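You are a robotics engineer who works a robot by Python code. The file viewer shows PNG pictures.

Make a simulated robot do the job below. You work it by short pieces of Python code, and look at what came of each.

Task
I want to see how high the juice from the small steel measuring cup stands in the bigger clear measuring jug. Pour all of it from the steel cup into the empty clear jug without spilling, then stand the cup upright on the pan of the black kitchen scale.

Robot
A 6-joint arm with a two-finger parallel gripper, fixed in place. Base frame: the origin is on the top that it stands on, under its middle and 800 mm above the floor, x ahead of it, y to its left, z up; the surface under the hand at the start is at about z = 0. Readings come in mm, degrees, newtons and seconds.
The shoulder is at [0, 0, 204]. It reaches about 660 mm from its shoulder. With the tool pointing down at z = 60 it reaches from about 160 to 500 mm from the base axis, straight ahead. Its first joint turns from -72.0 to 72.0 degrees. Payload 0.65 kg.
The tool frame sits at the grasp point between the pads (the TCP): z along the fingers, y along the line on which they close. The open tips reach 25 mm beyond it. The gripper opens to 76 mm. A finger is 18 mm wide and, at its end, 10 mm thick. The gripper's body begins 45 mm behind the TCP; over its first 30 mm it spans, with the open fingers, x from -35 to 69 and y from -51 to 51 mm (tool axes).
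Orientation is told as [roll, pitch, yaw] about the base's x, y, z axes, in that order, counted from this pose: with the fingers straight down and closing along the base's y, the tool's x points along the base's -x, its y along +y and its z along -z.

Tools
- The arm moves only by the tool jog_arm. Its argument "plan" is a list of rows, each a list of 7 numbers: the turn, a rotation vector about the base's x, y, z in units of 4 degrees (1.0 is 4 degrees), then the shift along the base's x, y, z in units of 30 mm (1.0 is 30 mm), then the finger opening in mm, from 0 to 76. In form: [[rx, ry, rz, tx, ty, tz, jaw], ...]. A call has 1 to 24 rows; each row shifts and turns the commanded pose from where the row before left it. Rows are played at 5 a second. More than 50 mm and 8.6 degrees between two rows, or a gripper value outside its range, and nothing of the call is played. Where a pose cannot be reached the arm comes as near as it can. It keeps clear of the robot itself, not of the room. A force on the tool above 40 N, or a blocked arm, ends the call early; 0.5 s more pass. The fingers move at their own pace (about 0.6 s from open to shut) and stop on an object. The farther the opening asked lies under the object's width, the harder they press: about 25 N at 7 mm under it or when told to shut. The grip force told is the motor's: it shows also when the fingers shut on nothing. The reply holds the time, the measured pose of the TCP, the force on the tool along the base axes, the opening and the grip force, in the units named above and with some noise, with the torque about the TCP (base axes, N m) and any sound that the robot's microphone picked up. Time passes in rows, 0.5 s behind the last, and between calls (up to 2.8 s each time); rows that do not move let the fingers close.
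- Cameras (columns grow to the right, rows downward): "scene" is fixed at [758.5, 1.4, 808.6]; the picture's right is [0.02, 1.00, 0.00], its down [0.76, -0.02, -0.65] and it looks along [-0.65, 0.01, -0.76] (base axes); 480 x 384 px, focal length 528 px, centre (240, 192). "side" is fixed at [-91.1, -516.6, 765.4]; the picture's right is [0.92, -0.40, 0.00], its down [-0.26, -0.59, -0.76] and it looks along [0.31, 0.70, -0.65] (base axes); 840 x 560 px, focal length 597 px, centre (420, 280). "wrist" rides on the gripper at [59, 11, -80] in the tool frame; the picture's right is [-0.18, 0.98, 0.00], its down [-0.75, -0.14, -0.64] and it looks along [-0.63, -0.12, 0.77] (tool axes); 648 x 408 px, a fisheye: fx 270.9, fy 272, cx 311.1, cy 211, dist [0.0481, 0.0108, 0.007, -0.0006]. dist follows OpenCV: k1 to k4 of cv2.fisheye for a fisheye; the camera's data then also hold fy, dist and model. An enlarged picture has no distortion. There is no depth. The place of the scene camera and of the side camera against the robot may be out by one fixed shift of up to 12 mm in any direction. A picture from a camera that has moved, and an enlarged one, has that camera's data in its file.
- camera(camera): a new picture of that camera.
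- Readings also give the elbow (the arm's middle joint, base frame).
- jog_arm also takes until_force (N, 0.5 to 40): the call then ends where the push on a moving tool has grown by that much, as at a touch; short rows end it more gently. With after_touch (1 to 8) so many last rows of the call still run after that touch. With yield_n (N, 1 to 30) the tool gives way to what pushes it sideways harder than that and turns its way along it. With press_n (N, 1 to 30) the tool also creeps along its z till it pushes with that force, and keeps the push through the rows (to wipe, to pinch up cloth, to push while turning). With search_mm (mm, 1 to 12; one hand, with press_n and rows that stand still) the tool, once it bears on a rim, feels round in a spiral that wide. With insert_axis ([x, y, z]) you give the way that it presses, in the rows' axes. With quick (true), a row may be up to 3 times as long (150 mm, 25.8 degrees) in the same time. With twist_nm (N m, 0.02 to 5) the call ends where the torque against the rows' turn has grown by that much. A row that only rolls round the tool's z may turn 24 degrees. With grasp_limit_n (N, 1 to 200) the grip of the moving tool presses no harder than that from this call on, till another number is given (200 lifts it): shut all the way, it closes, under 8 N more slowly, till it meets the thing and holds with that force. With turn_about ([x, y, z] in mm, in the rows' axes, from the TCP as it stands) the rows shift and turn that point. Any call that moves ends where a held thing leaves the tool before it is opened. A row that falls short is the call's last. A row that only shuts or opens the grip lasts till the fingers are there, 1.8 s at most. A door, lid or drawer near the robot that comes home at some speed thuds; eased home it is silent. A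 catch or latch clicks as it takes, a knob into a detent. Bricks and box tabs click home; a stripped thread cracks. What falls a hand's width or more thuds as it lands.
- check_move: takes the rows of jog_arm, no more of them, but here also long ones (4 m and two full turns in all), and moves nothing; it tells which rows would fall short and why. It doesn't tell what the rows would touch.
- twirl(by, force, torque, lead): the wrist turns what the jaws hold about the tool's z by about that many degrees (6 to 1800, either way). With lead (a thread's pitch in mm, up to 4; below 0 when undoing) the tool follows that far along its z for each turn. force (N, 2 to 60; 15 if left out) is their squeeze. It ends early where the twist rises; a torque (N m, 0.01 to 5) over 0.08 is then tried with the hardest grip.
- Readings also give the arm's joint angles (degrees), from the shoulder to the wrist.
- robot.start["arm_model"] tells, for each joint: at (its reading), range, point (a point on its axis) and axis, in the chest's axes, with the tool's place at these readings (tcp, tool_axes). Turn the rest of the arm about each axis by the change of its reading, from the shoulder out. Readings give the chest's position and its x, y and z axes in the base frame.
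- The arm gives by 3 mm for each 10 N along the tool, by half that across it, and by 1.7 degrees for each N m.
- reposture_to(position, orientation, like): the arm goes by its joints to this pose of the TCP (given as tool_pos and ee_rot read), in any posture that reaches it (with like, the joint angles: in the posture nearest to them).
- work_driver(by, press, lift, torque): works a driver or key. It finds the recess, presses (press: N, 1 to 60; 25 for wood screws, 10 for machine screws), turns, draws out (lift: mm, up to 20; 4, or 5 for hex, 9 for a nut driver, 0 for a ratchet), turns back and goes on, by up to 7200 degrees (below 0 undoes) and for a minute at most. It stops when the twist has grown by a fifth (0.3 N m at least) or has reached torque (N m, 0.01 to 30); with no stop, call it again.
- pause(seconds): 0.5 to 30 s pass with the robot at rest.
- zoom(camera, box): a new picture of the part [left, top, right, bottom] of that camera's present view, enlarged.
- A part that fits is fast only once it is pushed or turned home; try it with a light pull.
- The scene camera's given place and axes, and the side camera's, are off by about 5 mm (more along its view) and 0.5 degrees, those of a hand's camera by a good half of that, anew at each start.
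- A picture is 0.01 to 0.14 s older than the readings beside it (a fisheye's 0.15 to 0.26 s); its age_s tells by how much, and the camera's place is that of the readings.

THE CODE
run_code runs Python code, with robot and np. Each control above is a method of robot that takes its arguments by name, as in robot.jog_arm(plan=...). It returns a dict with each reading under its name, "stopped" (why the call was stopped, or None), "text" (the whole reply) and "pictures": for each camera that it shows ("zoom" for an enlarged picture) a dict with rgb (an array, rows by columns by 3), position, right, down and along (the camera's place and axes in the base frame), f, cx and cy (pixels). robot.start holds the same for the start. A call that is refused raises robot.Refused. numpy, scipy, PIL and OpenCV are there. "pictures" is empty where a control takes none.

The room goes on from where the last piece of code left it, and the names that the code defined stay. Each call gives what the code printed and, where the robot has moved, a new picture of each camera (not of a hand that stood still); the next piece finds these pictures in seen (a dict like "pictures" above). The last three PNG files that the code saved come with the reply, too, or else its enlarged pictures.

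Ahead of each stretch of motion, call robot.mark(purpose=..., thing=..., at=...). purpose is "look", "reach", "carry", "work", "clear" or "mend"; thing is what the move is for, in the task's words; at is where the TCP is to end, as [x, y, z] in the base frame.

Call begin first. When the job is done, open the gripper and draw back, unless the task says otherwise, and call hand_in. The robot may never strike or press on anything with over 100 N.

Request:
begin()

```text
The code runs in /workdir/runs/start0.
time_s: 0.0
tool_pos: [213.5, 221.1, 355.0]
ee_rot: [0.0, 0.0, 0.1]
force: [0.3, -0.2, 0.4]
wrist_torque: [-0.02, -0.01, -0.02]
grip_width: 76.1
finger_force: 0.1
joint angles: [-46.0, 14.5, 0.0, 51.6, 0.0, 90.0, 45.9]
elbow: [36.2, 38.8, 401.4]
chest position: [1.3, 0.1, 204.8]
chest axes: [[1.0, 0.0, 0.0], [0.0, 1.0, 0.0], [0.0, 0.0, 1.0]]
at 0 s; pictures: scene, wrist, side
```

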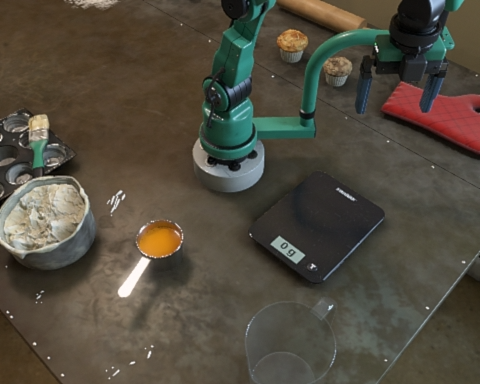

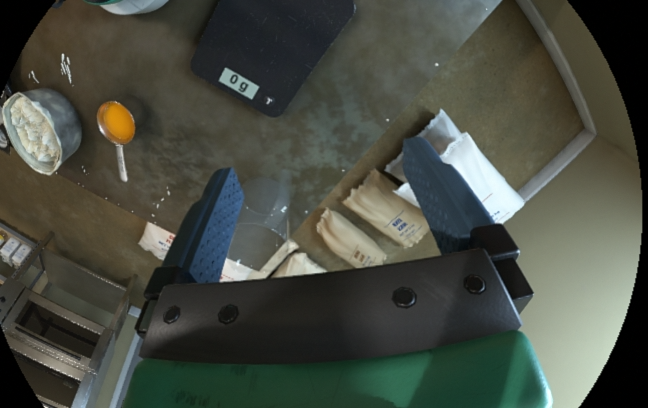

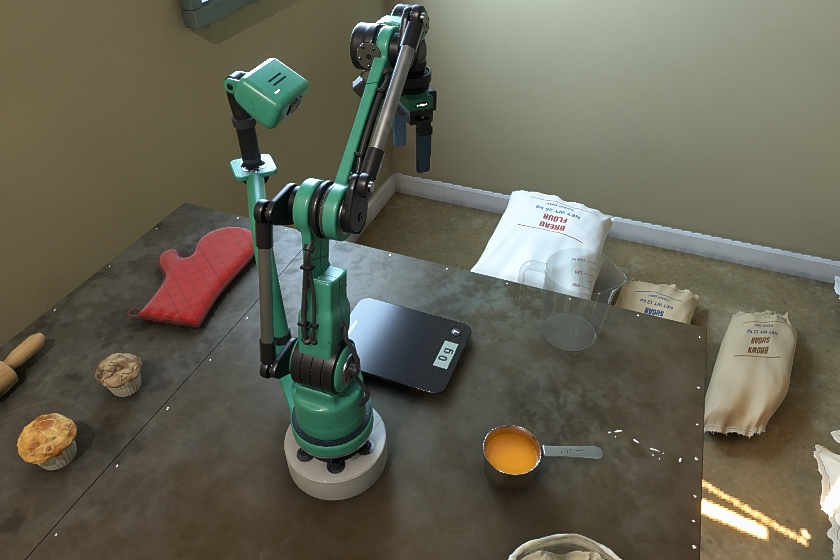

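```python
import numpy as np, json
from PIL import Image
s=robot.start
print({k:v for k,v in s.items() if k not in('pictures',)})
for k,p in s['pictures'].items():
    print(k,{a:b for a,b in p.items() if a!='rgb'})
Z={}
Z['side_cup']=robot.zoom(camera='side',box=[470,400,620,500])['pictures']['zoom']
Z['side_jug']=robot.zoom(camera='side',box=[490,230,670,360])['pictures']['zoom']
Z['scene_cup']=robot.zoom(camera='scene',box=[100,205,215,305])['pictures']['zoom']
for k,p in Z.items():
    print(k,p['rgb'].shape,{a:b for a,b in p.items() if a!='rgb'})
    Image.fromarray(p['rgb']).save(k+'.png')
```

```text
{'stopped': None, 'text': 'time_s: 0.0\ntool_pos: [213.5, 221.1, 355.0]\nee_rot: [0.0, 0.0, 0.1]\nforce: [0.3, -0.2, 0.4]\nwrist_torque: [-0.02, -0.01, -0.02]\ngrip_width: 76.1\nfinger_force: 0.1\njoint angles: [-46.0, 14.5, 0.0, 51.6, 0.0, 90.0, 45.9]\nelbow: [36.2, 38.8, 401.4]\nchest position: [1.3, 0.1, 204.8]\nchest axes: [[1.0, 0.0, 0.0], [0.0, 1.0, 0.0], [0.0, 0.0, 1.0]]', 'time_s': 0.0, 'tool_pos': [213.5, 221.1, 355.0], 'ee_rot': [0.0, 0.0, 0.1], 'force': [0.3, -0.2, 0.4], 'wrist_torque': [-0.02, -0.01, -0.02], 'grip_width': 76.1, 'finger_force': 0.1, 'joint angles': [-46.0, 14.5, 0.0, 51.6, 0.0, 90.0, 45.9], 'elbow': [36.2, 38.8, 401.4], 'chest position': [1.3, 0.1, 204.8], 'chest axes': [[1.0, 0.0, 0.0], [0.0, 1.0, 0.0], [0.0, 0.0, 1.0]], 'arm_model': {'at': [-45.97, 14.5, 0.0, 51.6, 0.02, 89.95, 45.91], 'range': [[-69.0, 69.0], [-52.0, 84.0], [0.0, 0.0], [28.0, 167.0], [-164.0, 164.0], [-115.0, 115.0], [-172.0, 172.0]], 'point': [[0.0, 0.0, -104.0], [0.0, 0.0, 0.0], [10.4, 10.8, 58.1], [34.8, 36.0, 193.6], [143.7, 148.7, 317.9], [213.2, 220.6, 317.9], [213.2, 220.6, 258.9]], 'axis': [[0.0, 0.0, -1.0], [0.0, 0.0, 0.0], [0.0, 0.0, 0.0], [0.0, 0.0, 0.0], [0.695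, 0.719, 0.0], [-0.719, 0.695, 0.0004], [0.0003, 0.0008, -1.0]], 'slides': [False, False, False, False, False, False, False], 'tcp': [213.3, 220.7, 151.9], 'tool_axes': [[-1.0, -0.0011, -0.0003], [-0.0011, 1.0, 0.0008], [0.0003, 0.0008, -1.0]]}}
scene {'position': array([758.5,   1.4, 808.6]), 'right': array([0.0215, 0.9998, 0.    ]), 'down': array([ 0.7596, -0.0163, -0.6502]), 'along': array([-0.6501,  0.014 , -0.7598]), 'f': 527.5, 'cx': 240.0, 'cy': 192.0, 'age_s': 0.039}
wrist {'position': array([153.8, 232. , 434.4]), 'right': array([0.1828, 0.9831, 0.0022]), 'down': array([ 0.7513, -0.1412,  0.6447]), 'along': array([ 0.6342, -0.1161, -0.7645]), 'f': 270.9, 'cx': 311.1, 'cy': 211.0, 'fy': 272.0, 'dist': array([ 0.0481,  0.0108,  0.007 , -0.0006]), 'model': 'fisheye', 'age_s': 0.171}
side {'position': array([ -91.1, -516.6,  765.4]), 'right': array([ 0.9151, -0.4032,  0.    ]), 'down': array([-0.2608, -0.5919, -0.7627]), 'along': array([ 0.3075,  0.6979, -0.6468]), 'f': 597.4, 'cx': 420.0, 'cy': 280.0, 'age_s': 0.048}
side_cup (560, 840, 3) {'position': array([ -91.1, -516.6,  765.4]), 'right': array([ 0.9151, -0.4032,  0.    ]), 'down': array([-0.2608, -0.5919, -0.7627]), 'along': array([ 0.3075,  0.6979, -0.6468]), 'f': 3345.6, 'cx': -280.0, 'cy': -672.0, 'age_s': 0.048}
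side_jug (560, 840, 3) {'position': array([ -91.1, -516.6,  765.4]), 'right': array([ 0.9151, -0.4032,  0.    ]), 'down': array([-0.2608, -0.5919, -0.7627]), 'along': array([ 0.3075,  0.6979, -0.6468]), 'f': 2573.5, 'cx': -269.2, 'cy': 215.4, 'age_s': 0.048}
scene_cup (384, 480, 3) {'position': array([758.5,   1.4, 808.6]), 'right': array([0.0215, 0.9998, 0.    ]), 'down': array([ 0.7596, -0.0163, -0.6502]), 'along': array([-0.6501,  0.014 , -0.7598]), 'f': 2025.7, 'cx': 556.8, 'cy': -49.9, 'age_s': 0.039}
at 0 s; pictures: side_cup.png, side_jug.png, scene_cup.png
```

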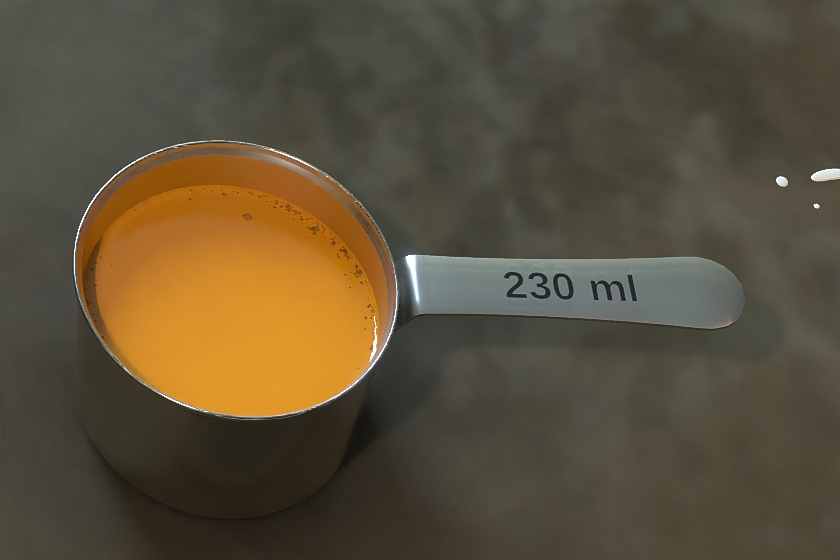

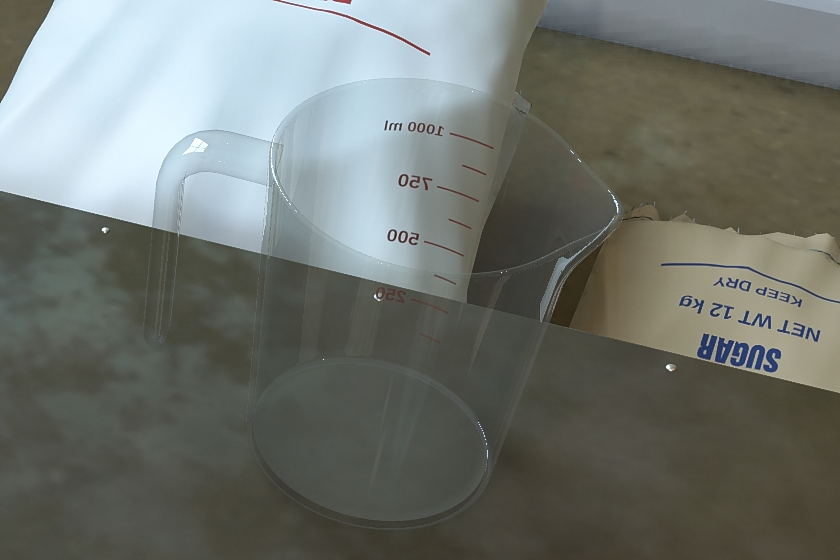

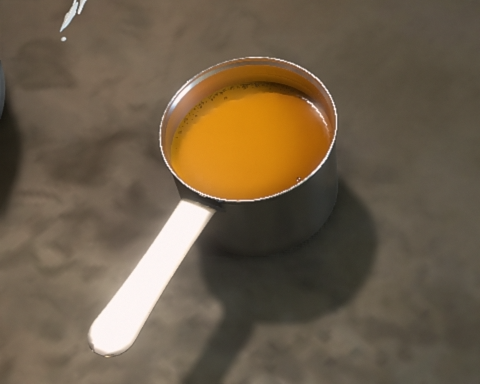

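```python
Z['scene_jug']=robot.zoom(camera='scene',box=[230,284,355,384])['pictures']['zoom']
Z['scene_scale']=robot.zoom(camera='scene',box=[235,160,400,292])['pictures']['zoom']
Z['side_scale']=robot.zoom(camera='side',box=[320,285,500,405])['pictures']['zoom']
for k in ['scene_jug','scene_scale','side_scale']:
    p=Z[k]
    print(k,p['rgb'].shape,{a:b for a,b in p.items() if a!='rgb'})
    im=Image.fromarray(p['rgb'])
    if 'scene' in k: im=im.resize((960,768),Image.LANCZOS)
    im.save(k+'.png')
```

```text
scene_jug (384, 480, 3) {'position': array([758.5,   1.4, 808.6]), 'right': array([0.0215, 0.9998, 0.    ]), 'down': array([ 0.7596, -0.0163, -0.6502]), 'along': array([-0.6501,  0.014 , -0.7598]), 'f': 2025.7, 'cx': 38.4, 'cy': -353.3, 'age_s': 0.039}
scene_scale (384, 480, 3) {'position': array([758.5,   1.4, 808.6]), 'right': array([0.0215, 0.9998, 0.    ]), 'down': array([ 0.7596, -0.0163, -0.6502]), 'along': array([-0.6501,  0.014 , -0.7598]), 'f': 1534.6, 'cx': 14.5, 'cy': 93.1, 'age_s': 0.039}
side_scale (560, 840, 3) {'position': array([ -91.1, -516.6,  765.4]), 'right': array([ 0.9151, -0.4032,  0.    ]), 'down': array([-0.2608, -0.5919, -0.7627]), 'along': array([ 0.3075,  0.6979, -0.6468]), 'f': 2788.0, 'cx': 466.7, 'cy': -23.3, 'age_s': 0.048}
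at 0 s; pictures: scene_jug.png, scene_scale.png, side_scale.png
```

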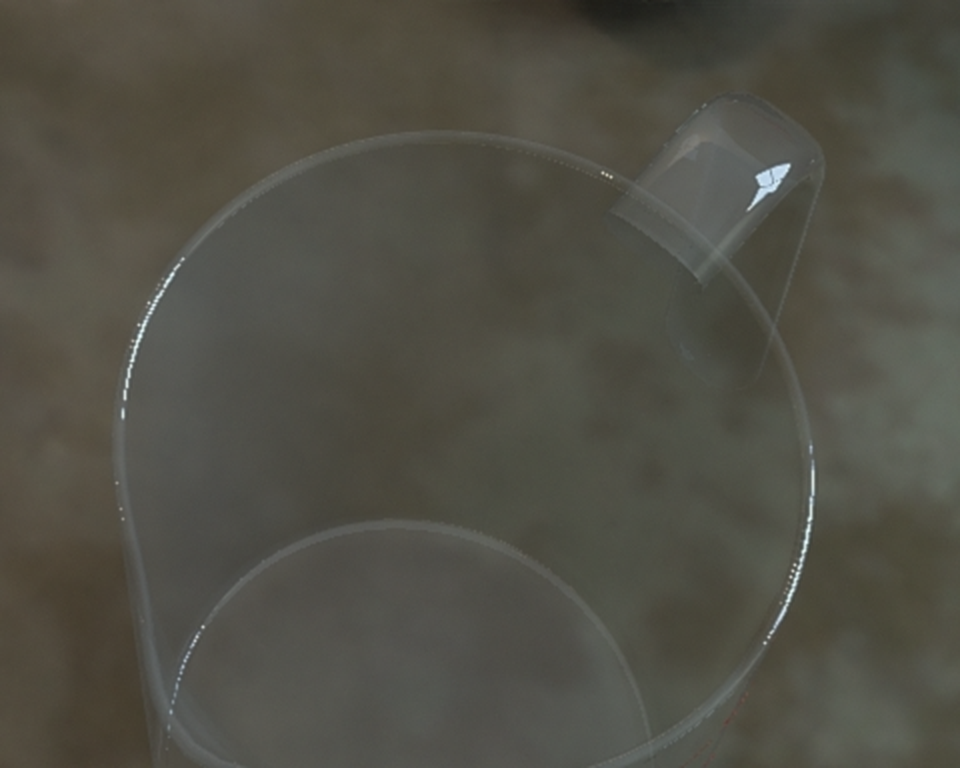

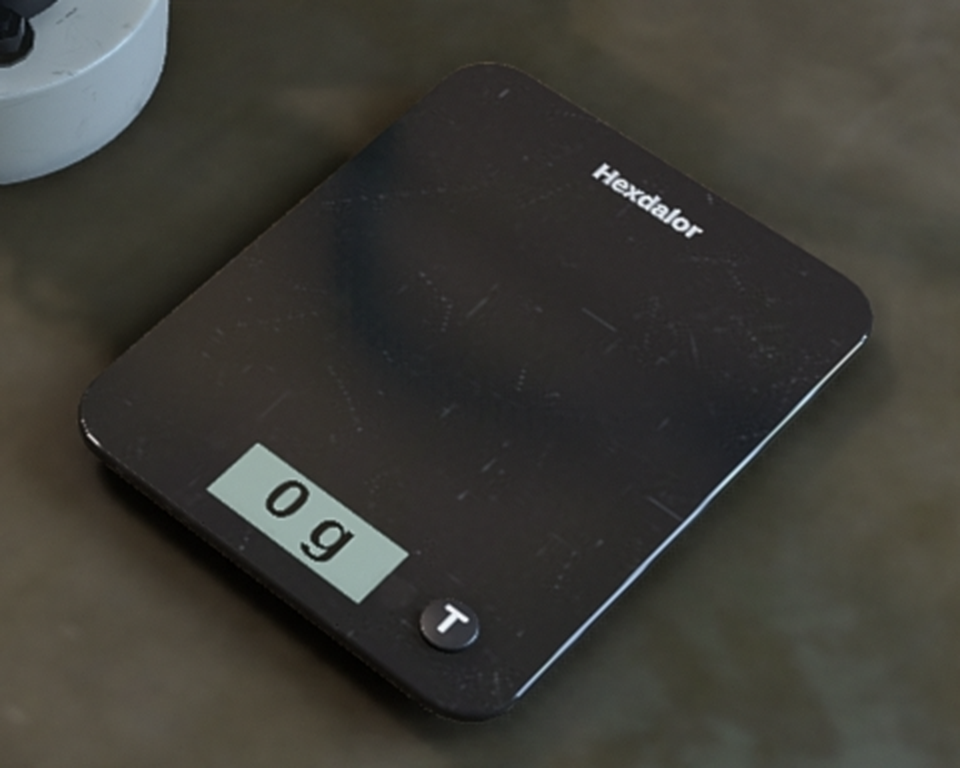

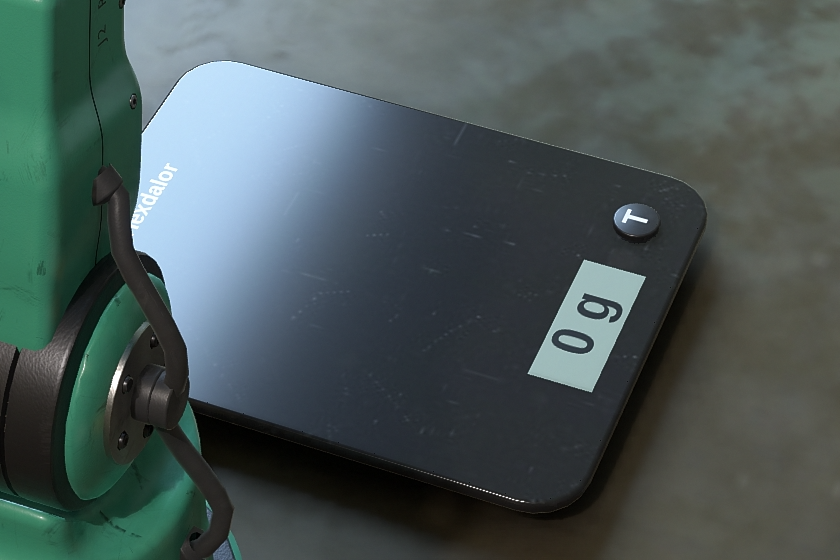

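```python
import cv2
from scipy.optimize import least_squares
from scipy.spatial.transform import Rotation as Rot
def ray(p,u,v):
    if p.get('model')=='fisheye':
        K=np.array([[p['f'],0,p['cx']],[0,p['fy'],p['cy']],[0,0,1]])
        x,y=cv2.fisheye.undistortPoints(np.array([[[u,v]]],float),K,np.array(p['dist'],float))[0,0]
    else:
        x=(u-p['cx'])/p['f'];y=(v-p['cy'])/p['f']
    d=np.array(p['along'])+x*np.array(p['right'])+y*np.array(p['down'])
    return np.array(p['position'],float),d/np.linalg.norm(d)
def proj(p,P):
    P=np.atleast_2d(P)-p['position']
    c=np.stack([P@p['right'],P@p['down'],P@p['along']],1)
    if p.get('model')=='fisheye':
        r=np.hypot(c[:,0],c[:,1]);th=np.arctan2(r,c[:,2]);k=p['dist']
        td=th*(1+k[0]*th**2+k[1]*th**4+k[2]*th**6+k[3]*th**8)
        return np.stack([p['cx']+p['f']*td*c[:,0]/r,p['cy']+p['fy']*td*c[:,1]/r],1)
    return np.stack([p['cx']+p['f']*c[:,0]/c[:,2],p['cy']+p['f']*c[:,1]/c[:,2]],1)
def onz(p,u,v,z):
    o,d=ray(p,u,v);return o+d*(z-o[2])/d[2]
def tri(*obs):
    A=np.zeros((3,3));b=np.zeros(3);R=[]
    for p,u,v in obs:
        o,d=ray(p,u,v);M=np.eye(3)-np.outer(d,d);A+=M;b+=M@o;R.append((o,M))
    X=np.linalg.solve(A,b)
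    return X.round(1),[round(float(np.linalg.norm(M@(X-o))),1) for o,M in R]
print('T',tri((Z['scene_scale'],450/2,622/2),(Z['side_scale'],636,218)))
for a,b in [((258,444),(528,374)),((207,489),(593,392)),((359,603),(646,276)),((409,554),(584,260))]:
    print('lcd',tri((Z['scene_scale'],a[0]/2,a[1]/2),(Z['side_scale'],*b)))
print('handle tip',tri((Z['scene_cup'],101,355),(Z['side_cup'],745,297)))
print('handle root L',tri((Z['scene_cup'],182,200),(Z['side_cup'],416,314)))
print('handle root R',tri((Z['scene_cup'],214,211),(Z['side_cup'],412,255)))
print('rim c',tri((Z['scene_cup'],249,129),(Z['side_cup'],236,280)))
W0=s['pictures']['wrist']
Image.fromarray(Z['scene_cup']['rgb']).resize((1440,1152),Image.LANCZOS).save('a.png')
r=robot.zoom(camera='wrist',box=[60,85,220,195]); Z['w_cup']=r['pictures']['zoom']
print({a:b for a,b in Z['w_cup'].items() if a!='rgb'})
Image.fromarray(Z['w_cup']['rgb']).save('b.png')
r=robot.zoom(camera='wrist',box=[170,0,370,130]); Z['w_scale']=r['pictures']['zoom']
Image.fromarray(Z['w_scale']['rgb']).save('c.png')
```

```text
T (array([263.1, 136. ,  22. ]), [3.3, 3.3])
lcd (array([194.6,  83.5,  19.8]), [3.0, 3.0])
lcd (array([211.8,  66.3,  20.3]), [3.1, 3.1])
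lcd (array([254.3, 109.7,  19.6]), [3.2, 3.2])
lcd (array([237. , 126.5,  19.5]), [3.4, 3.4])
handle tip (array([ 330.5, -182.7,   49.9]), [1.8, 1.8])
handle root L (array([ 253.6, -155.4,   50.9]), [0.9, 0.9])
handle root R (array([ 261. , -140.8,   52.3]), [1.5, 1.5])
rim c (array([ 217.2, -129.1,   52.3]), [1.9, 1.9])
{'position': array([153.8, 232. , 434.4]), 'right': array([0.1828, 0.9831, 0.0022]), 'down': array([ 0.7513, -0.1412,  0.6447]), 'along': array([ 0.6342, -0.1161, -0.7645]), 'f': 664.1, 'cx': 878.7, 'cy': 563.6, 'age_s': 0.171}
at 0 s; pictures: a.png, b.png, c.png
```

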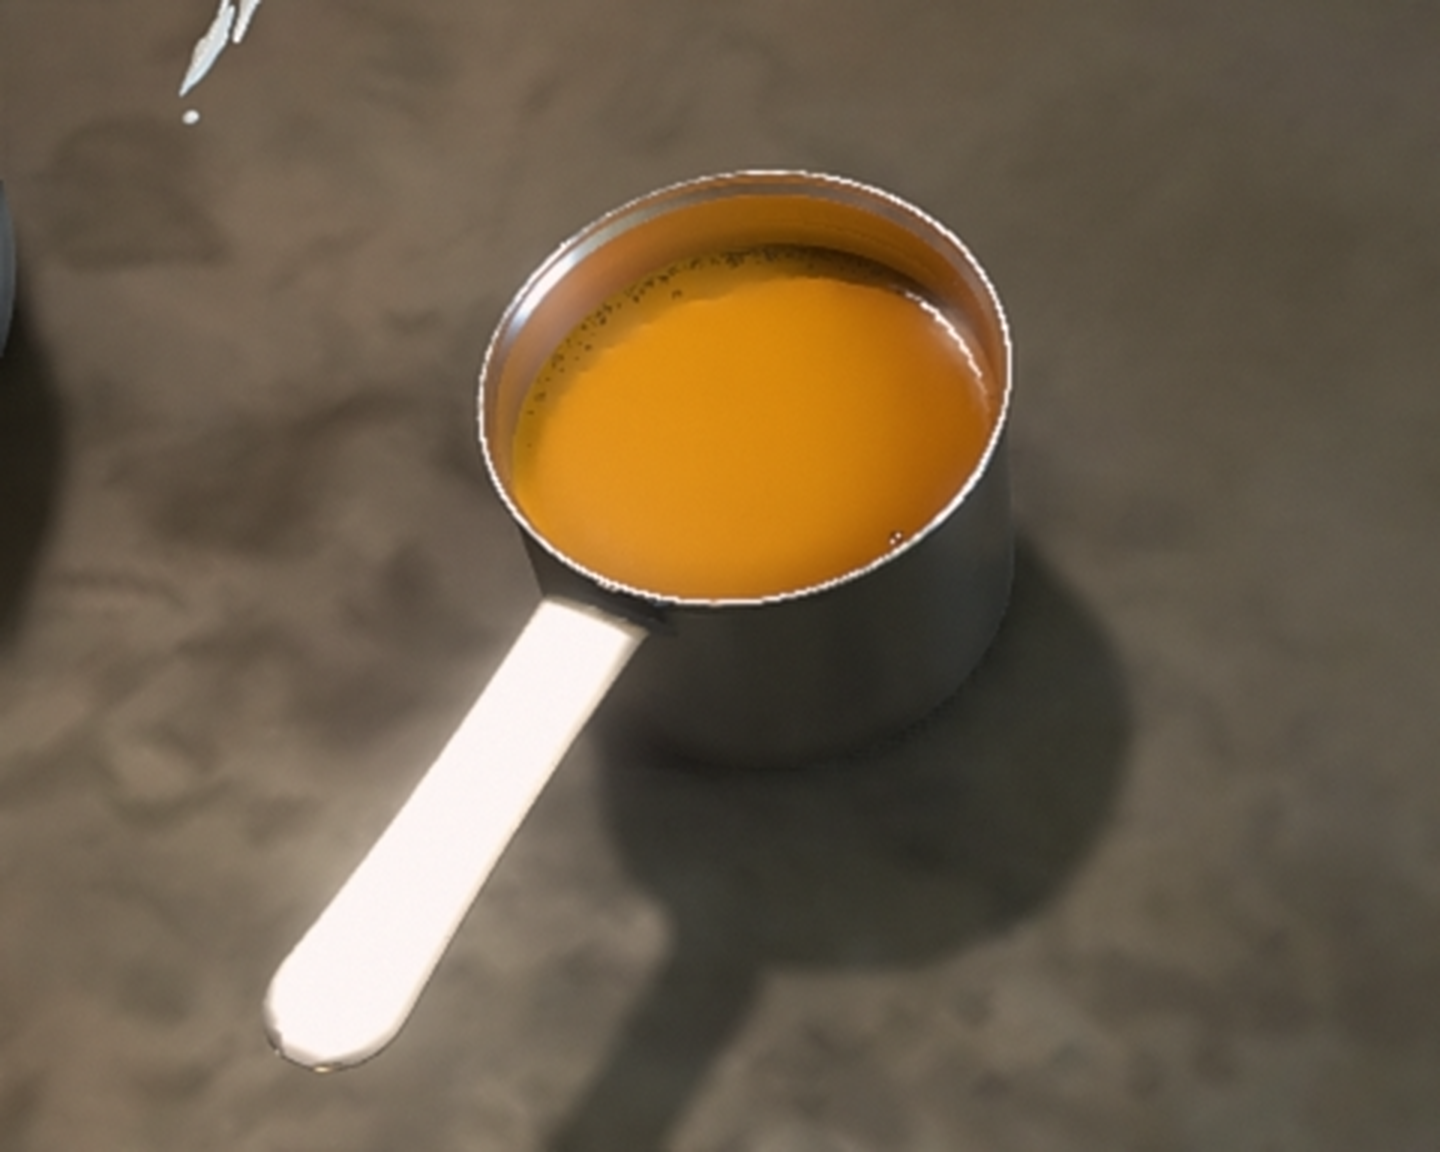

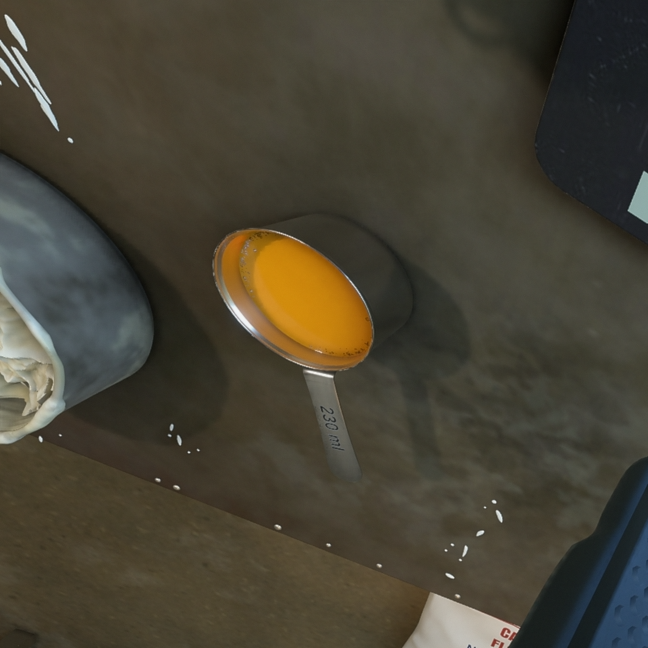

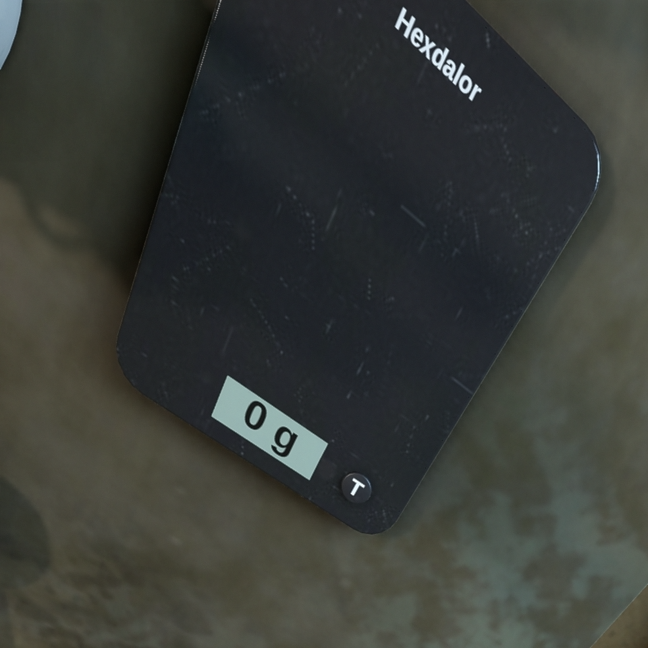

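```python
Z['scene_hand']=robot.zoom(camera='scene',box=[330,0,480,120])['pictures']['zoom']
Z['side_hand']=robot.zoom(camera='side',box=[320,60,500,180])['pictures']['zoom']
Z['side_base']=robot.zoom(camera='side',box=[250,395,420,508])['pictures']['zoom']
for k in ['scene_hand','side_hand','side_base']:
    p=Z[k]
    im=Image.fromarray(p['rgb'])
    if 'scene' in k: im=im.resize((960,768),Image.LANCZOS)
    im.save(k+'.png')
```

```text
at 0 s; pictures: scene_hand.png, side_hand.png, side_base.png
```

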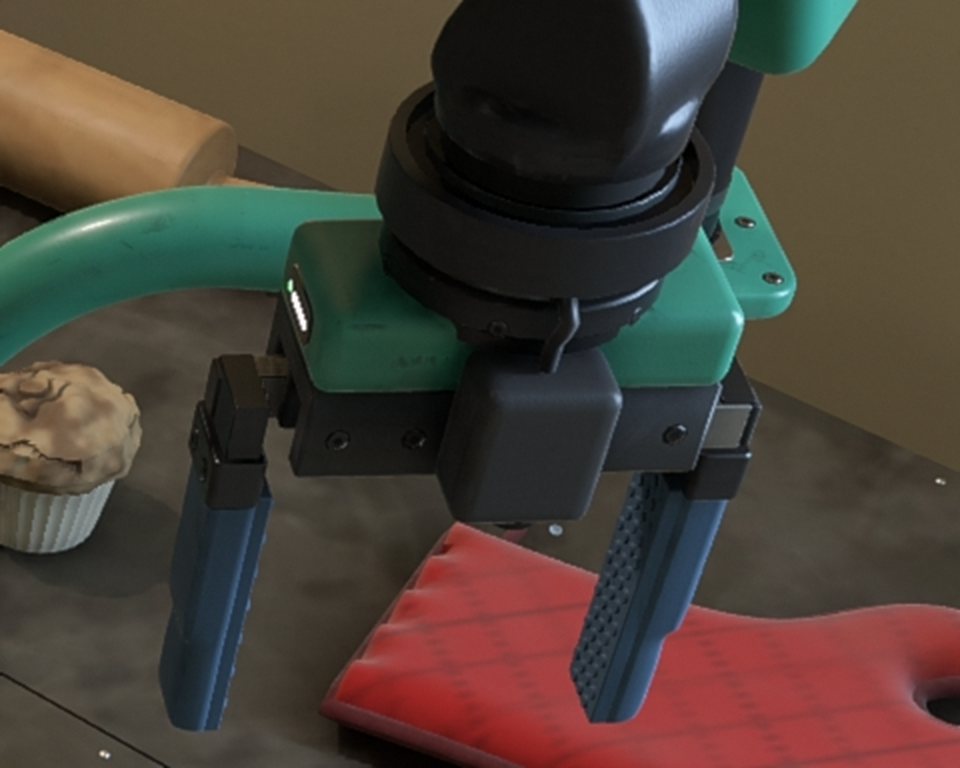

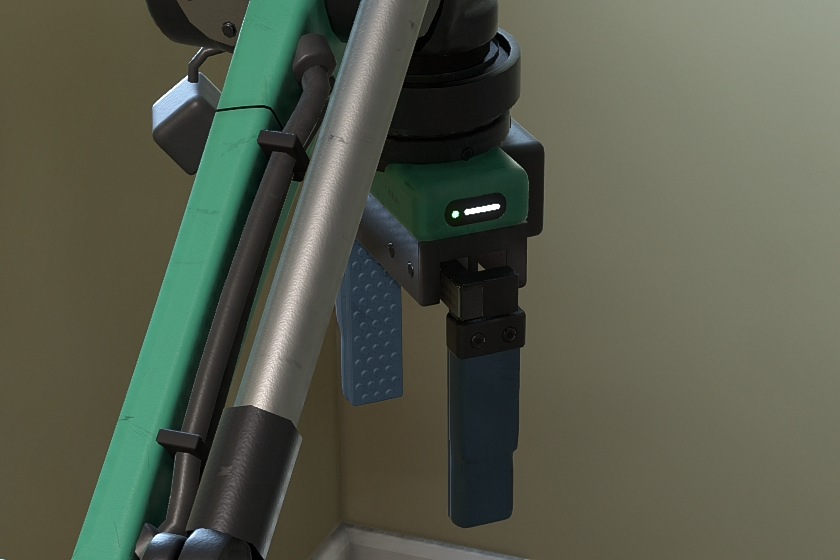

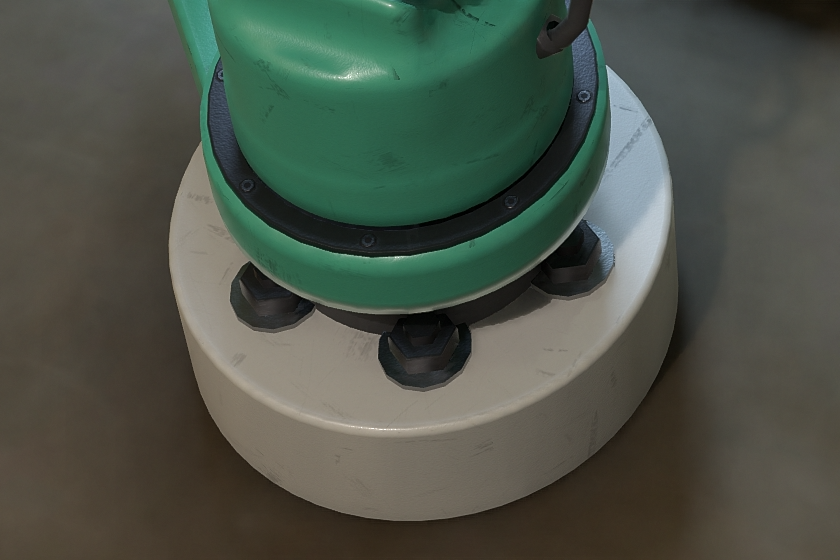

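```python
Z['scene_base']=robot.zoom(camera='scene',box=[170,110,290,206])['pictures']['zoom']
Z['scene_drops']=robot.zoom(camera='scene',box=[0,240,180,384])['pictures']['zoom']
Z['side_drops']=robot.zoom(camera='side',box=[540,400,780,560])['pictures']['zoom']
for k in ['scene_base','scene_drops','side_drops']:
    p=Z[k]
    im=Image.fromarray(p['rgb'])
    if 'scene' in k: im=im.resize((960,768),Image.LANCZOS)
    im.save(k+'.png')
```

```text
at 0 s; pictures: scene_base.png, scene_drops.png, side_drops.png
```

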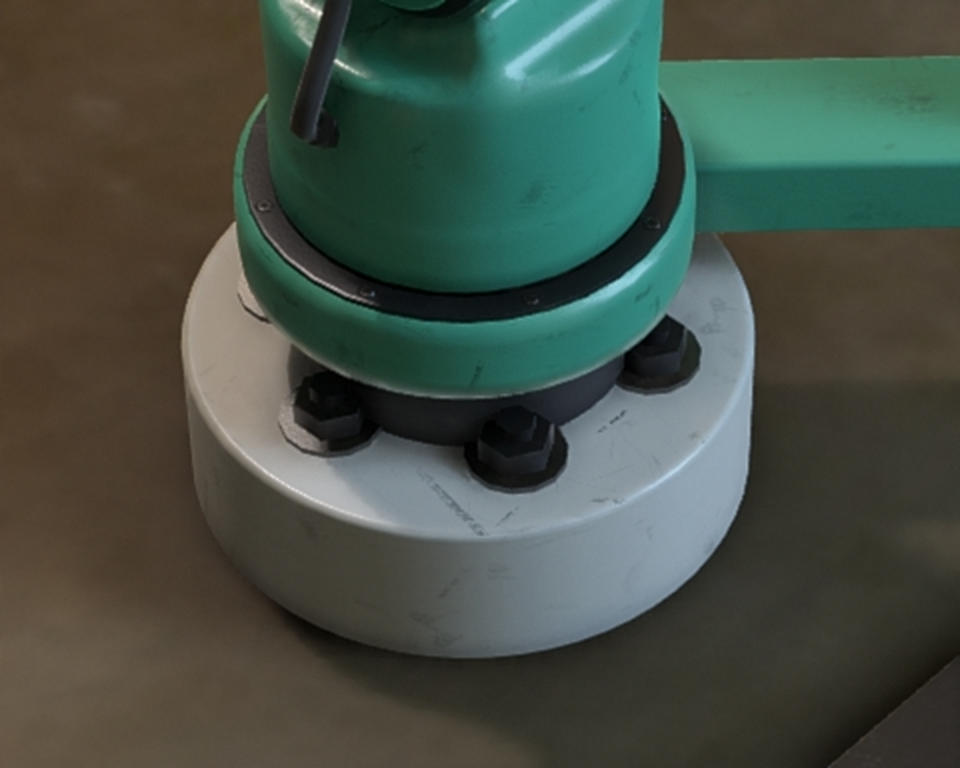

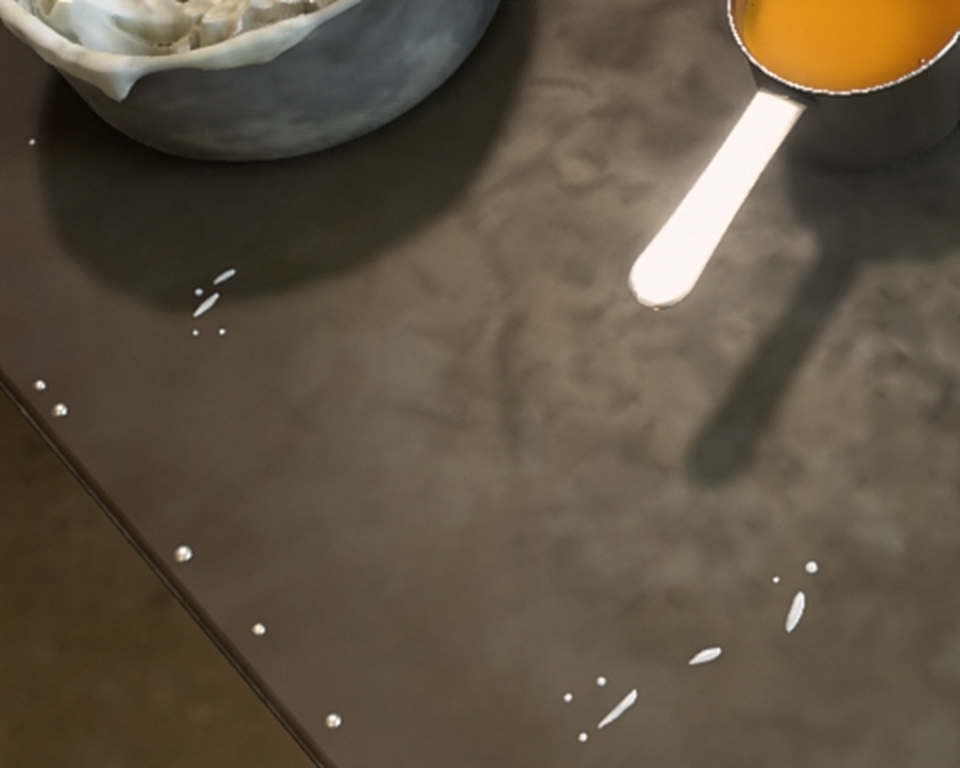

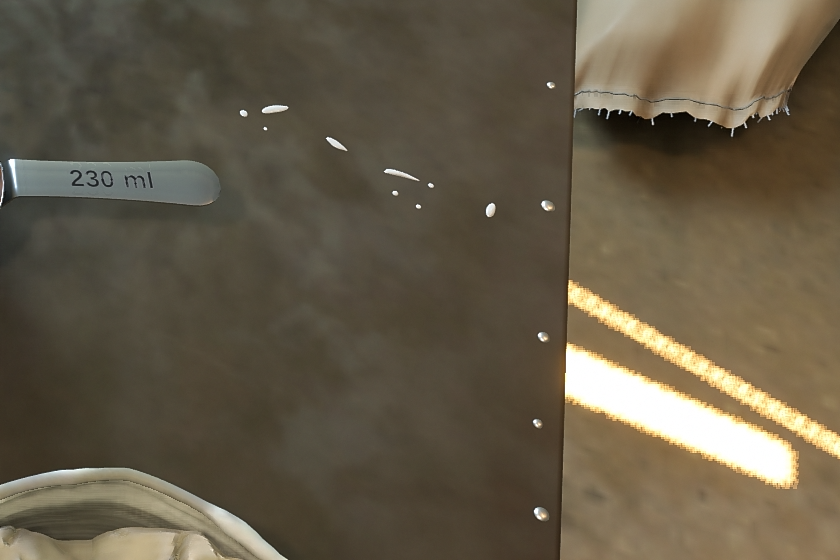

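```python
def camname(k): return 'scene' if k.startswith('scene') else 'side' if k.startswith('side') else 'wrist'
def corr(p,dx):
    q=dict(p);R=Rot.from_rotvec(np.radians(dx[3:6])).as_matrix()
    q['position']=np.array(p['position'])+dx[:3]
    for a in('right','down','along'): q[a]=R@np.array(p[a])
    return q
def h(u,v,k=2): return (u/k,v/k)
pts=[]
for a,b,c,z in [((811,567),(243.5,113.5),(494,502),0),((776,579.5),(265,128.5),(485,507),0),((601.5,681),(395,193),(452,545),0),((568,697),(418,206.5),(446,550),0),((583,737),(431,185),(461,559),0),((333,720),(543,337),(379,565.5),1),((259,629),(537.5,423),(329,545),1),((183,553),(541,514),(278,526),1)]:
    pts.append(([('scene_drops',h(*a)),('side_drops',b),('w_cup',c)],z))
pts.append(([('scene_cup',h(191,117,3)),('w_cup',(70,140))],0))
for a,b,c in [((258,444),(528,374),(227,376)),((207,489),(593,392),(211,416)),((359,603),(646,276),(311,480)),((409,554),(584,260),(328,443))]:
    pts.append(([('scene_scale',h(*a)),('side_scale',b),('w_scale',c)],None))
known=[('side_hand',(353,405),(204.5,259.1,330)),('side_hand',(403,399),(222.5,259.1,330)),('scene_hand',h(570,675),(204.5,259.1,330)),('scene_hand',h(590,722),(222.5,259.1,330)),('scene_hand',h(219,729),(222.5,183.1,330))]
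basepts=[('side_base',q) for q in [(400,521),(300,497),(500,503),(600,447),(230,440),(660,372)]]+[('scene_base',h(*q)) for q in [(470,657),(350,638),(600,636),(250,577),(700,567)]]
X0=[tri(*[(Z[k],*uv) for k,uv in o])[0] for o,z in pts]
def unpack(x):
    sh=x[18:21]
    return {'scene':x[0:6]+np.r_[sh,0,0,0],'side':x[6:12]+np.r_[sh,0,0,0],'wrist':x[12:18]}
def rayres(p,uv,X):
    o,d=ray(p,*uv);e=X-o;return e-d*(e@d)
def res(x):
    D=unpack(x);r=[]
    r+=list(x[0:3]/4)+list(x[3:6]/.4)+list(x[6:9]/4)+list(x[9:12]/.4)+list(x[12:15]/2.2)+list(x[15:18]/.3)+list(x[18:21]/6)
    C={k:corr(Z[k],D[camname(k)]) for k in Z}
    for i,(o,z) in enumerate(pts):
        X=x[22+3*i:25+3*i]
        for k,uv in o: r+=list(rayres(C[k],uv,X)/.4)
        if z is not None: r.append((X[2]-z)/.5)
    for k,uv,X in known: r+=list(rayres(C[k],uv,np.array(X))/1.0)
    for k,uv in basepts: r.append((np.linalg.norm(onz(C[k],*uv,0)[:2])-x[21])/1.0)
    return np.array(r)
x0=np.r_[np.zeros(21),70,np.ravel(X0)]
sol=least_squares(res,x0);D=unpack(sol.x)
np.set_printoptions(suppress=True,precision=2)
print(D,sol.x[21],sol.cost,np.abs(sol.fun).max());print(sol.x[22:].reshape(-1,3))
C={k:corr(Z[k],D[camname(k)]) for k in Z}
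def fitcircle(obs,x0,zfix=None):
    def f(x):
        z=x[2] if zfix is None else zfix
        return [np.linalg.norm(onz(C[k],*uv,z)[:2]-x[:2])-x[3] for k,uv in obs]
    so=least_squares(f,x0);return so.x,np.round(so.fun,1)
cuprim=[('side_cup',q) for q in [(74,258),(210,140),(398,298),(257,419),(110,183),(320,172),(120,364),(360,379)]]+[('scene_cup',h(*q,3)) for q in [(479,410),(775,170),(1011,360),(720,604),(565,243),(940,222),(925,533),(545,548)]]+[('w_cup',q) for q in [(212,265),(250,228),(374,335),(333,371)]]
print('cup rim',fitcircle(cuprim,[217,-129,52,40]))
cupbot=[('side_cup',q) for q in [(240,518),(150,497),(310,493),(100,452)]]+[('scene_cup',h(*q,3)) for q in [(770,765),(900,725),(980,650)]]+[('w_cup',q) for q in [(325,214),(385,248),(412,300)]]
print('cup bot',fitcircle(cupbot,[217,-129,2,35],2))
jugrim=[('side_jug',q) for q in [(272,155),(400,78),(320,93),(480,92),(470,274),(380,260),(310,220)]]+[('scene_jug',h(*q)) for q in [(113,440),(440,130),(817,480),(180,258),(610,171),(770,646),(660,746),(780,330),(280,170)]]
print('jug rim',fitcircle(jugrim,[430,80,140,60]))
jugbot=[('side_jug',q) for q in [(390,529),(250,430),(300,502),(470,500)]]+[('scene_jug',h(*q)) for q in [(400,520),(200,627),(600,617)]]
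print('jug bot',fitcircle(jugbot,[430,80,2,50],2))
print('handle tip',tri((C['scene_cup'],*h(303,1066,3)),(C['side_cup'],745,297)))
print('root L',tri((C['scene_cup'],*h(543,598,3)),(C['side_cup'],416,314),(C['w_cup'],304,370)))
print('root R',tri((C['scene_cup'],*h(648,633,3)),(C['side_cup'],412,255),(C['w_cup'],333,374)))
print('spout',tri((C['side_jug'],620,210),(C['scene_jug'],*h(170,735))))
```

```text
{'scene': array([ -8.28,   2.36, -10.13,  -0.2 ,  -0.21,  -0.39]), 'side': array([-3.48,  6.05, -3.35,  0.09, -0.16,  0.03]), 'wrist': array([-2.9 , -1.69, -0.49, -0.48,  0.24, -0.15])} 72.0627882641625 16.425886722607725 1.6070463916138065
[[ 390.   -128.78    0.13]
 [ 393.5  -138.84    0.03]
 [ 423.21 -186.98    0.42]
 [ 427.61 -195.91    0.18]
 [ 439.45 -189.88   -0.01]
 [ 432.4  -262.63    0.74]
 [ 404.61 -289.39    0.74]
 [ 380.02 -317.18    0.55]
 [ 122.76 -227.51    0.11]
 [ 194.44   88.05   17.52]
 [ 211.32   71.13   17.82]
 [ 253.83  114.2    17.46]
 [ 236.57  130.74   17.36]]
cup rim (array([ 216.4 , -122.64,   51.61,   39.79]), array([-0.2,  0.2,  0. ,  0.1, -0.7, -0.5, -0.2, -0.3, -0. ,  0.2,  0. ,
       -0.2,  0.1,  0.4,  0.1,  0.1,  0.2, -0.1,  0.6,  0.2]))
cup bot (array([ 216.37, -123.16,  -21.62,   36.05]), array([ 0.1,  0.3, -0.5,  0.1,  0.2, -0.1, -0.1, -0. , -0.5,  0.5]))
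jug rim (array([454.55,  75.88, 145.14,  59.12]), array([-0.2, -0.5, -0.4, -1. , -0.1, -0.4, -1.2,  0.7,  0.6,  0.6, -0.1,
        0.1,  0.7,  0.1,  0.8,  0.5]))
jug bot (array([453.95,  74.65,   5.4 ,  48.72]), array([ 1.1,  0. ,  0.4, -0.3, -0.6, -0.9,  0.2]))
handle tip (array([ 329. , -176.8,   49.1]), [0.6, 0.6])
root L (array([ 252.5, -149.4,   49.2]), [0.6, 0.5, 0.3])
root R (array([ 259.3, -134.1,   49.2]), [0.2, 1.3, 1.2])
spout (array([503.6,  24.5, 148.2]), [1.0, 1.0])
at 0 s; pictures: none, as the robot has not moved
```

```python
cc=np.array([216.4,-122.6,51.6])
top=[(412,255),(450,256),(500,258),(550,259),(600,258),(650,257),(690,257),(720,265)]
bot=[(416,314),(450,314),(500,315),(550,318),(600,321),(650,324),(700,328),(725,327)]
T=np.array([onz(C['side_cup'],*q,49.2) for q in top]);B=np.array([onz(C['side_cup'],*q,49.2) for q in bot])
M=(T+B)/2
pf=np.polyfit(M[:,0],M[:,1],1);ang=np.arctan(pf[0]);print('handle dir',np.degrees(ang),'y at cup c',np.polyval(pf,cc[0]))
u=np.array([np.cos(ang),np.sin(ang),0]);v=np.array([-u[1],u[0],0])
print(np.c_[(T-cc)@u,(T-cc)@v,(B-cc)@u,(B-cc)@v])
L=[(543,598),(480,695),(400,805),(300,940),(266,1000)];Rr=[(648,633),(570,755),(500,865),(420,1005),(385,1050)]
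T=np.array([onz(C['scene_cup'],*h(*q,3),49.2) for q in Rr]);B=np.array([onz(C['scene_cup'],*h(*q,3),49.2) for q in L])
print(np.c_[(T-cc)@u,(T-cc)@v,(B-cc)@u,(B-cc)@v])
for z in (42,40,38,36,34,32):
    print(z,[round(float(np.linalg.norm(onz(C[k],*q,z)[:2]-cc[:2])),1) for k,q in [('side_cup',(205,185)),('side_cup',(300,207)),('side_cup',(130,207)),('scene_cup',h(770,245,3)),('scene_cup',h(600,302,3))]])
# scale edges
E=[[(120,350),(430,92)],[(540,80),(840,272)],[(865,338),(518,698)],[(420,700),(105,455)]]
Ls=[[onz(C['scene_scale'],*h(*q),17.5)[:2] for q in e] for e in E]
cs=[]
for i in range(4):
    a,b=Ls[i];c,d=Ls[(i+1)%4]
    t=np.linalg.solve(np.c_[b-a,c-d],c-a);cs.append(a+t[0]*(b-a))
cs=np.array(cs);print(cs,cs.mean(0),np.linalg.norm(cs-np.roll(cs,1,0),axis=1))
# wrist camera housing extent
for q in [(152,108),(153,137),(192,174),(197,70)]:
    o,d=ray(C['side_hand'],*q)
    for y in (222,232,242):
        X=o+d*(y-o[1])/d[1];print(q,y,'tool x,z',round(213.5-X[0],1),round(355-X[2],1))
```

```text
handle dir -25.87799276405728 y at cup c -121.88573077774515
[[ 44.92   8.92  43.86  -8.  ]
 [ 54.34   9.    52.19  -7.68]
 [ 66.69   8.89  64.39  -7.5 ]
 [ 79.08   9.08  76.51  -7.88]
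 [ 91.56   9.85  88.61  -8.25]
 [104.04  10.62 100.69  -8.63]
 [113.99  11.   112.7   -9.29]
 [121.01   8.95 118.86  -8.77]]
[[ 43.44   8.23  44.47  -8.92]
 [ 66.     8.58  62.6   -8.56]
 [ 85.76   8.92  83.13  -9.29]
 [109.62  10.51 107.68 -10.39]
 [117.65   9.83 117.74  -9.53]]
42 [33.2, 33.6, 34.7, 32.7, 33.8]
40 [34.5, 34.9, 35.6, 34.2, 35.1]
38 [36.0, 36.3, 36.5, 35.7, 36.4]
36 [37.4, 37.7, 37.5, 37.2, 37.7]
34 [38.8, 39.1, 38.5, 38.8, 39.1]
32 [40.2, 40.5, 39.5, 40.3, 40.4]
[[ 27.85 180.21]
 [146.86 297.62]
 [302.06 142.75]
 [179.59  23.06]] [164.09 160.91] [218.45 167.18 219.25 171.25]
(152, 108) 222 tool x,z 81.2 -100.4
(152, 108) 232 tool x,z 78.2 -96.2
(152, 108) 242 tool x,z 75.1 -92.0
(153, 137) 222 tool x,z 81.6 -92.1
(153, 137) 232 tool x,z 78.5 -87.8
(153, 137) 242 tool x,z 75.4 -83.5
(192, 174) 222 tool x,z 70.8 -79.4
(192, 174) 232 tool x,z 67.5 -74.9
(192, 174) 242 tool x,z 64.3 -70.5
(197, 70) 222 tool x,z 67.4 -109.0
(197, 70) 232 tool x,z 64.1 -105.0
(197, 70) 242 tool x,z 60.8 -100.9
at 0 s; pictures: none, as the robot has not moved
```

```python
from scipy.spatial.transform import Slerp
R0=np.diag([-1.,1,-1])
def Rz(a): return Rot.from_euler('z',a,degrees=True).as_matrix()
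def Ry(a): return Rot.from_euler('y',a,degrees=True).as_matrix()
def Rrpy(e): return Rot.from_euler('xyz',e,degrees=True).as_matrix()@R0
def rpy(R): return Rot.from_matrix(R@R0.T).as_euler('xyz',degrees=True)
def dirv(a): return np.array([np.cos(np.radians(a)),np.sin(np.radians(a)),0])
LAM=20;G=56.5
Rct=Ry(LAM)@R0; pct=np.array([G,0,-2.6])   # tool in the cup frame (origin rim centre, x along handle)
print(Rct[:,2])
def tool_from_cup(pc,Rc): return pc+Rc@pct, Rc@Rct
def ik(p,R):
    W=p-166*R[:,2];az=np.arctan2(W[1],W[0]);r=np.hypot(W[0],W[1])-100;z=W[2]-204
    d=np.hypot(r,z);a=np.degrees(np.arctan2(r,z));b=np.degrees(np.arccos(min(1,d/400)))
    Rl=Rz(-np.degrees(az))@R@R0.T@Ry(90)
    e=Rot.from_matrix(Rl).as_euler('XYX',degrees=True)
    return np.r_[-np.degrees(az),a-b,a+b,e,d]
def rows_from(poses,start):
    p0,Rp=start;rows=[]
    for p,R,j in poses:
        rv=Rot.from_matrix(R@Rp.T).as_rotvec(degrees=True)
        rows.append([*map(float,rv/4),*map(float,(p-p0)/30),float(j)]);p0,Rp=p,R
    return rows
def maxstep(rows):
    a=np.array(rows);return np.linalg.norm(a[:,:3],axis=1).max()*4,np.linalg.norm(a[:,3:6],axis=1).max()*30
cur=(np.array(s['tool_pos']),Rrpy(s['ee_rot']))
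print('start',ik(*cur))
PSI0=-25.9
pg,Rg=tool_from_cup(cc+0.3*v,Rz(PSI0));print('grasp',pg,rpy(Rg),ik(pg,Rg))
J=np.array([454.5,75.6,145.5])
def pour_cup(theta,lip,psi,pd):
    d=dirv(pd);ax=np.cross([0,0,1],d)
    Rt=Rot.from_rotvec(np.radians(theta)*ax).as_matrix()
    return lip-Rt@(39.8*d), Rt@Rz(psi)
PD=100;PSI=-112
keys=[(pg-70*Rg[:,2],Rg,40),(pg,Rg,40),(pg+[0,0,120],Rg,40)]
for th,hz in [(0,65),(20,55),(40,40),(60,28),(80,22),(100,22),(118,25)]:
    p,R=tool_from_cup(*pour_cup(th,J+[0,0,hz],PSI,PD));print(th,p,ik(p,R));keys.append((p,R,40))
S=np.array([156,169,17.6+51.6])
keys.append(keys[-3])
for dz in (120,0):
    p,R=tool_from_cup(S+[0,0,dz],Rz(-10));print('place',p,ik(p,R));keys.append((p,R,40))
print(robot.check_move(plan=rows_from(keys,cur))['text'])
```

```text
[-0.34  0.   -0.94]
start [-46.    14.45  51.93  -0.    90.    45.9  378.79]
grasp [ 267.36 -147.01   49.  ] [ -0.   20.  -25.9] [ 28.35  40.67 138.9   -0.89 109.98  -2.61 261.82]
0 [440.25 -15.98 207.9 ] [  9.3   38.53  89.02  19.55  85.69 101.96 361.81]
20 [439.48 -11.65 228.06] [  1.25  33.2   84.33  -0.73  79.21 108.98 360.84]
40 [436.97   2.58 239.89] [ -8.58  30.43  86.02 -22.6   79.01 119.09 353.85]
60 [433.02  24.99 248.16] [-18.58  31.78  91.77 -43.67  85.44 126.72 346.43]
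80 [428.1   52.88 253.43] [-27.06  37.64  99.92 -63.23  94.79 128.14 342.37]
100 [422.81  82.88 254.33] [-33.01  47.05 109.15 -82.8  102.39 123.28 342.7 ]
118 [418.26 108.69 249.17] [ -35.92   57.44  117.78 -101.05  105.02  115.54  345.82]
place [211.64 159.19 186.6 ] [-29.17   4.55 107.69  12.95 105.38  40.92 248.62]
place [211.64 159.19  66.6 ] [-29.17  26.06 143.65  12.95 105.38  40.92 207.24]
every row is in reach
at 0 s; pictures: scene, wrist, side
```

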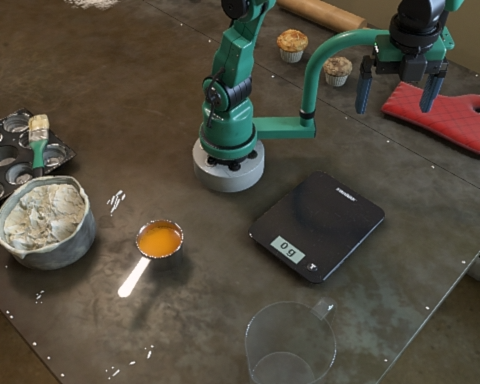

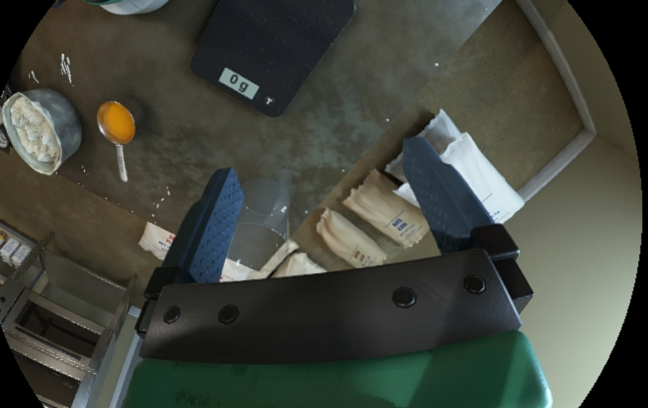

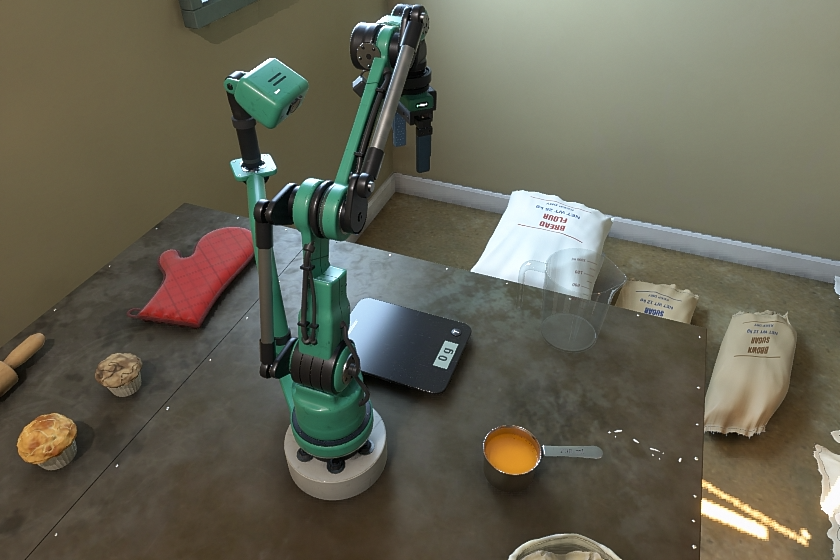

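```python
def ease(t): return 0.5-0.5*np.cos(np.pi*np.clip(t,0,1))
def mj(t):
    t=np.clip(t,0,1);return t**3*(10-15*t+6*t*t)
def bez(P,t):
    P=[np.array(p,float) for p in P]
    while len(P)>1: P=[a*(1-t)+b*t for a,b in zip(P[:-1],P[1:])]
    return P[0]
def slerp(Ra,Rb,t): return Rot.from_rotvec(t*Rot.from_matrix(Rb@Ra.T).as_rotvec()).as_matrix()@Ra
def play(poses,**kw):
    global cur,last
    rows=rows_from(poses,cur)
    last=robot.jog_arm(plan=rows,**kw)
    cur=(np.array(poses[-1][0]),poses[-1][1])
    print(last['text']);print('stopped',last['stopped'],'aim',cur[0],rpy(cur[1]))
    return last
ppre=pg-55*Rg[:,2]
N=17
P=[cur[0],cur[0]+[50,-130,-40],ppre-90*Rg[:,2]+[0,30,0],ppre]
poses=[(bez(P,ease(i/N)),slerp(cur[1],Rg,ease(i/N)),76-36*min(1,i/9)) for i in range(1,N+1)]
rows=rows_from(poses,cur);print(maxstep(rows));ck=robot.check_move(plan=rows)['text'];print(ck)
if 'every row' in ck and maxstep(rows)[1]<50:
    robot.mark(purpose='reach',thing='small steel measuring cup (its handle)',at=[float(x) for x in pg.round(1)])
    play(poses)
```

```text
(np.float64(3.0169050838505154), np.float64(50.791515370159225))
every row is in reach
at 0 s; pictures: scene, wrist, side
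```

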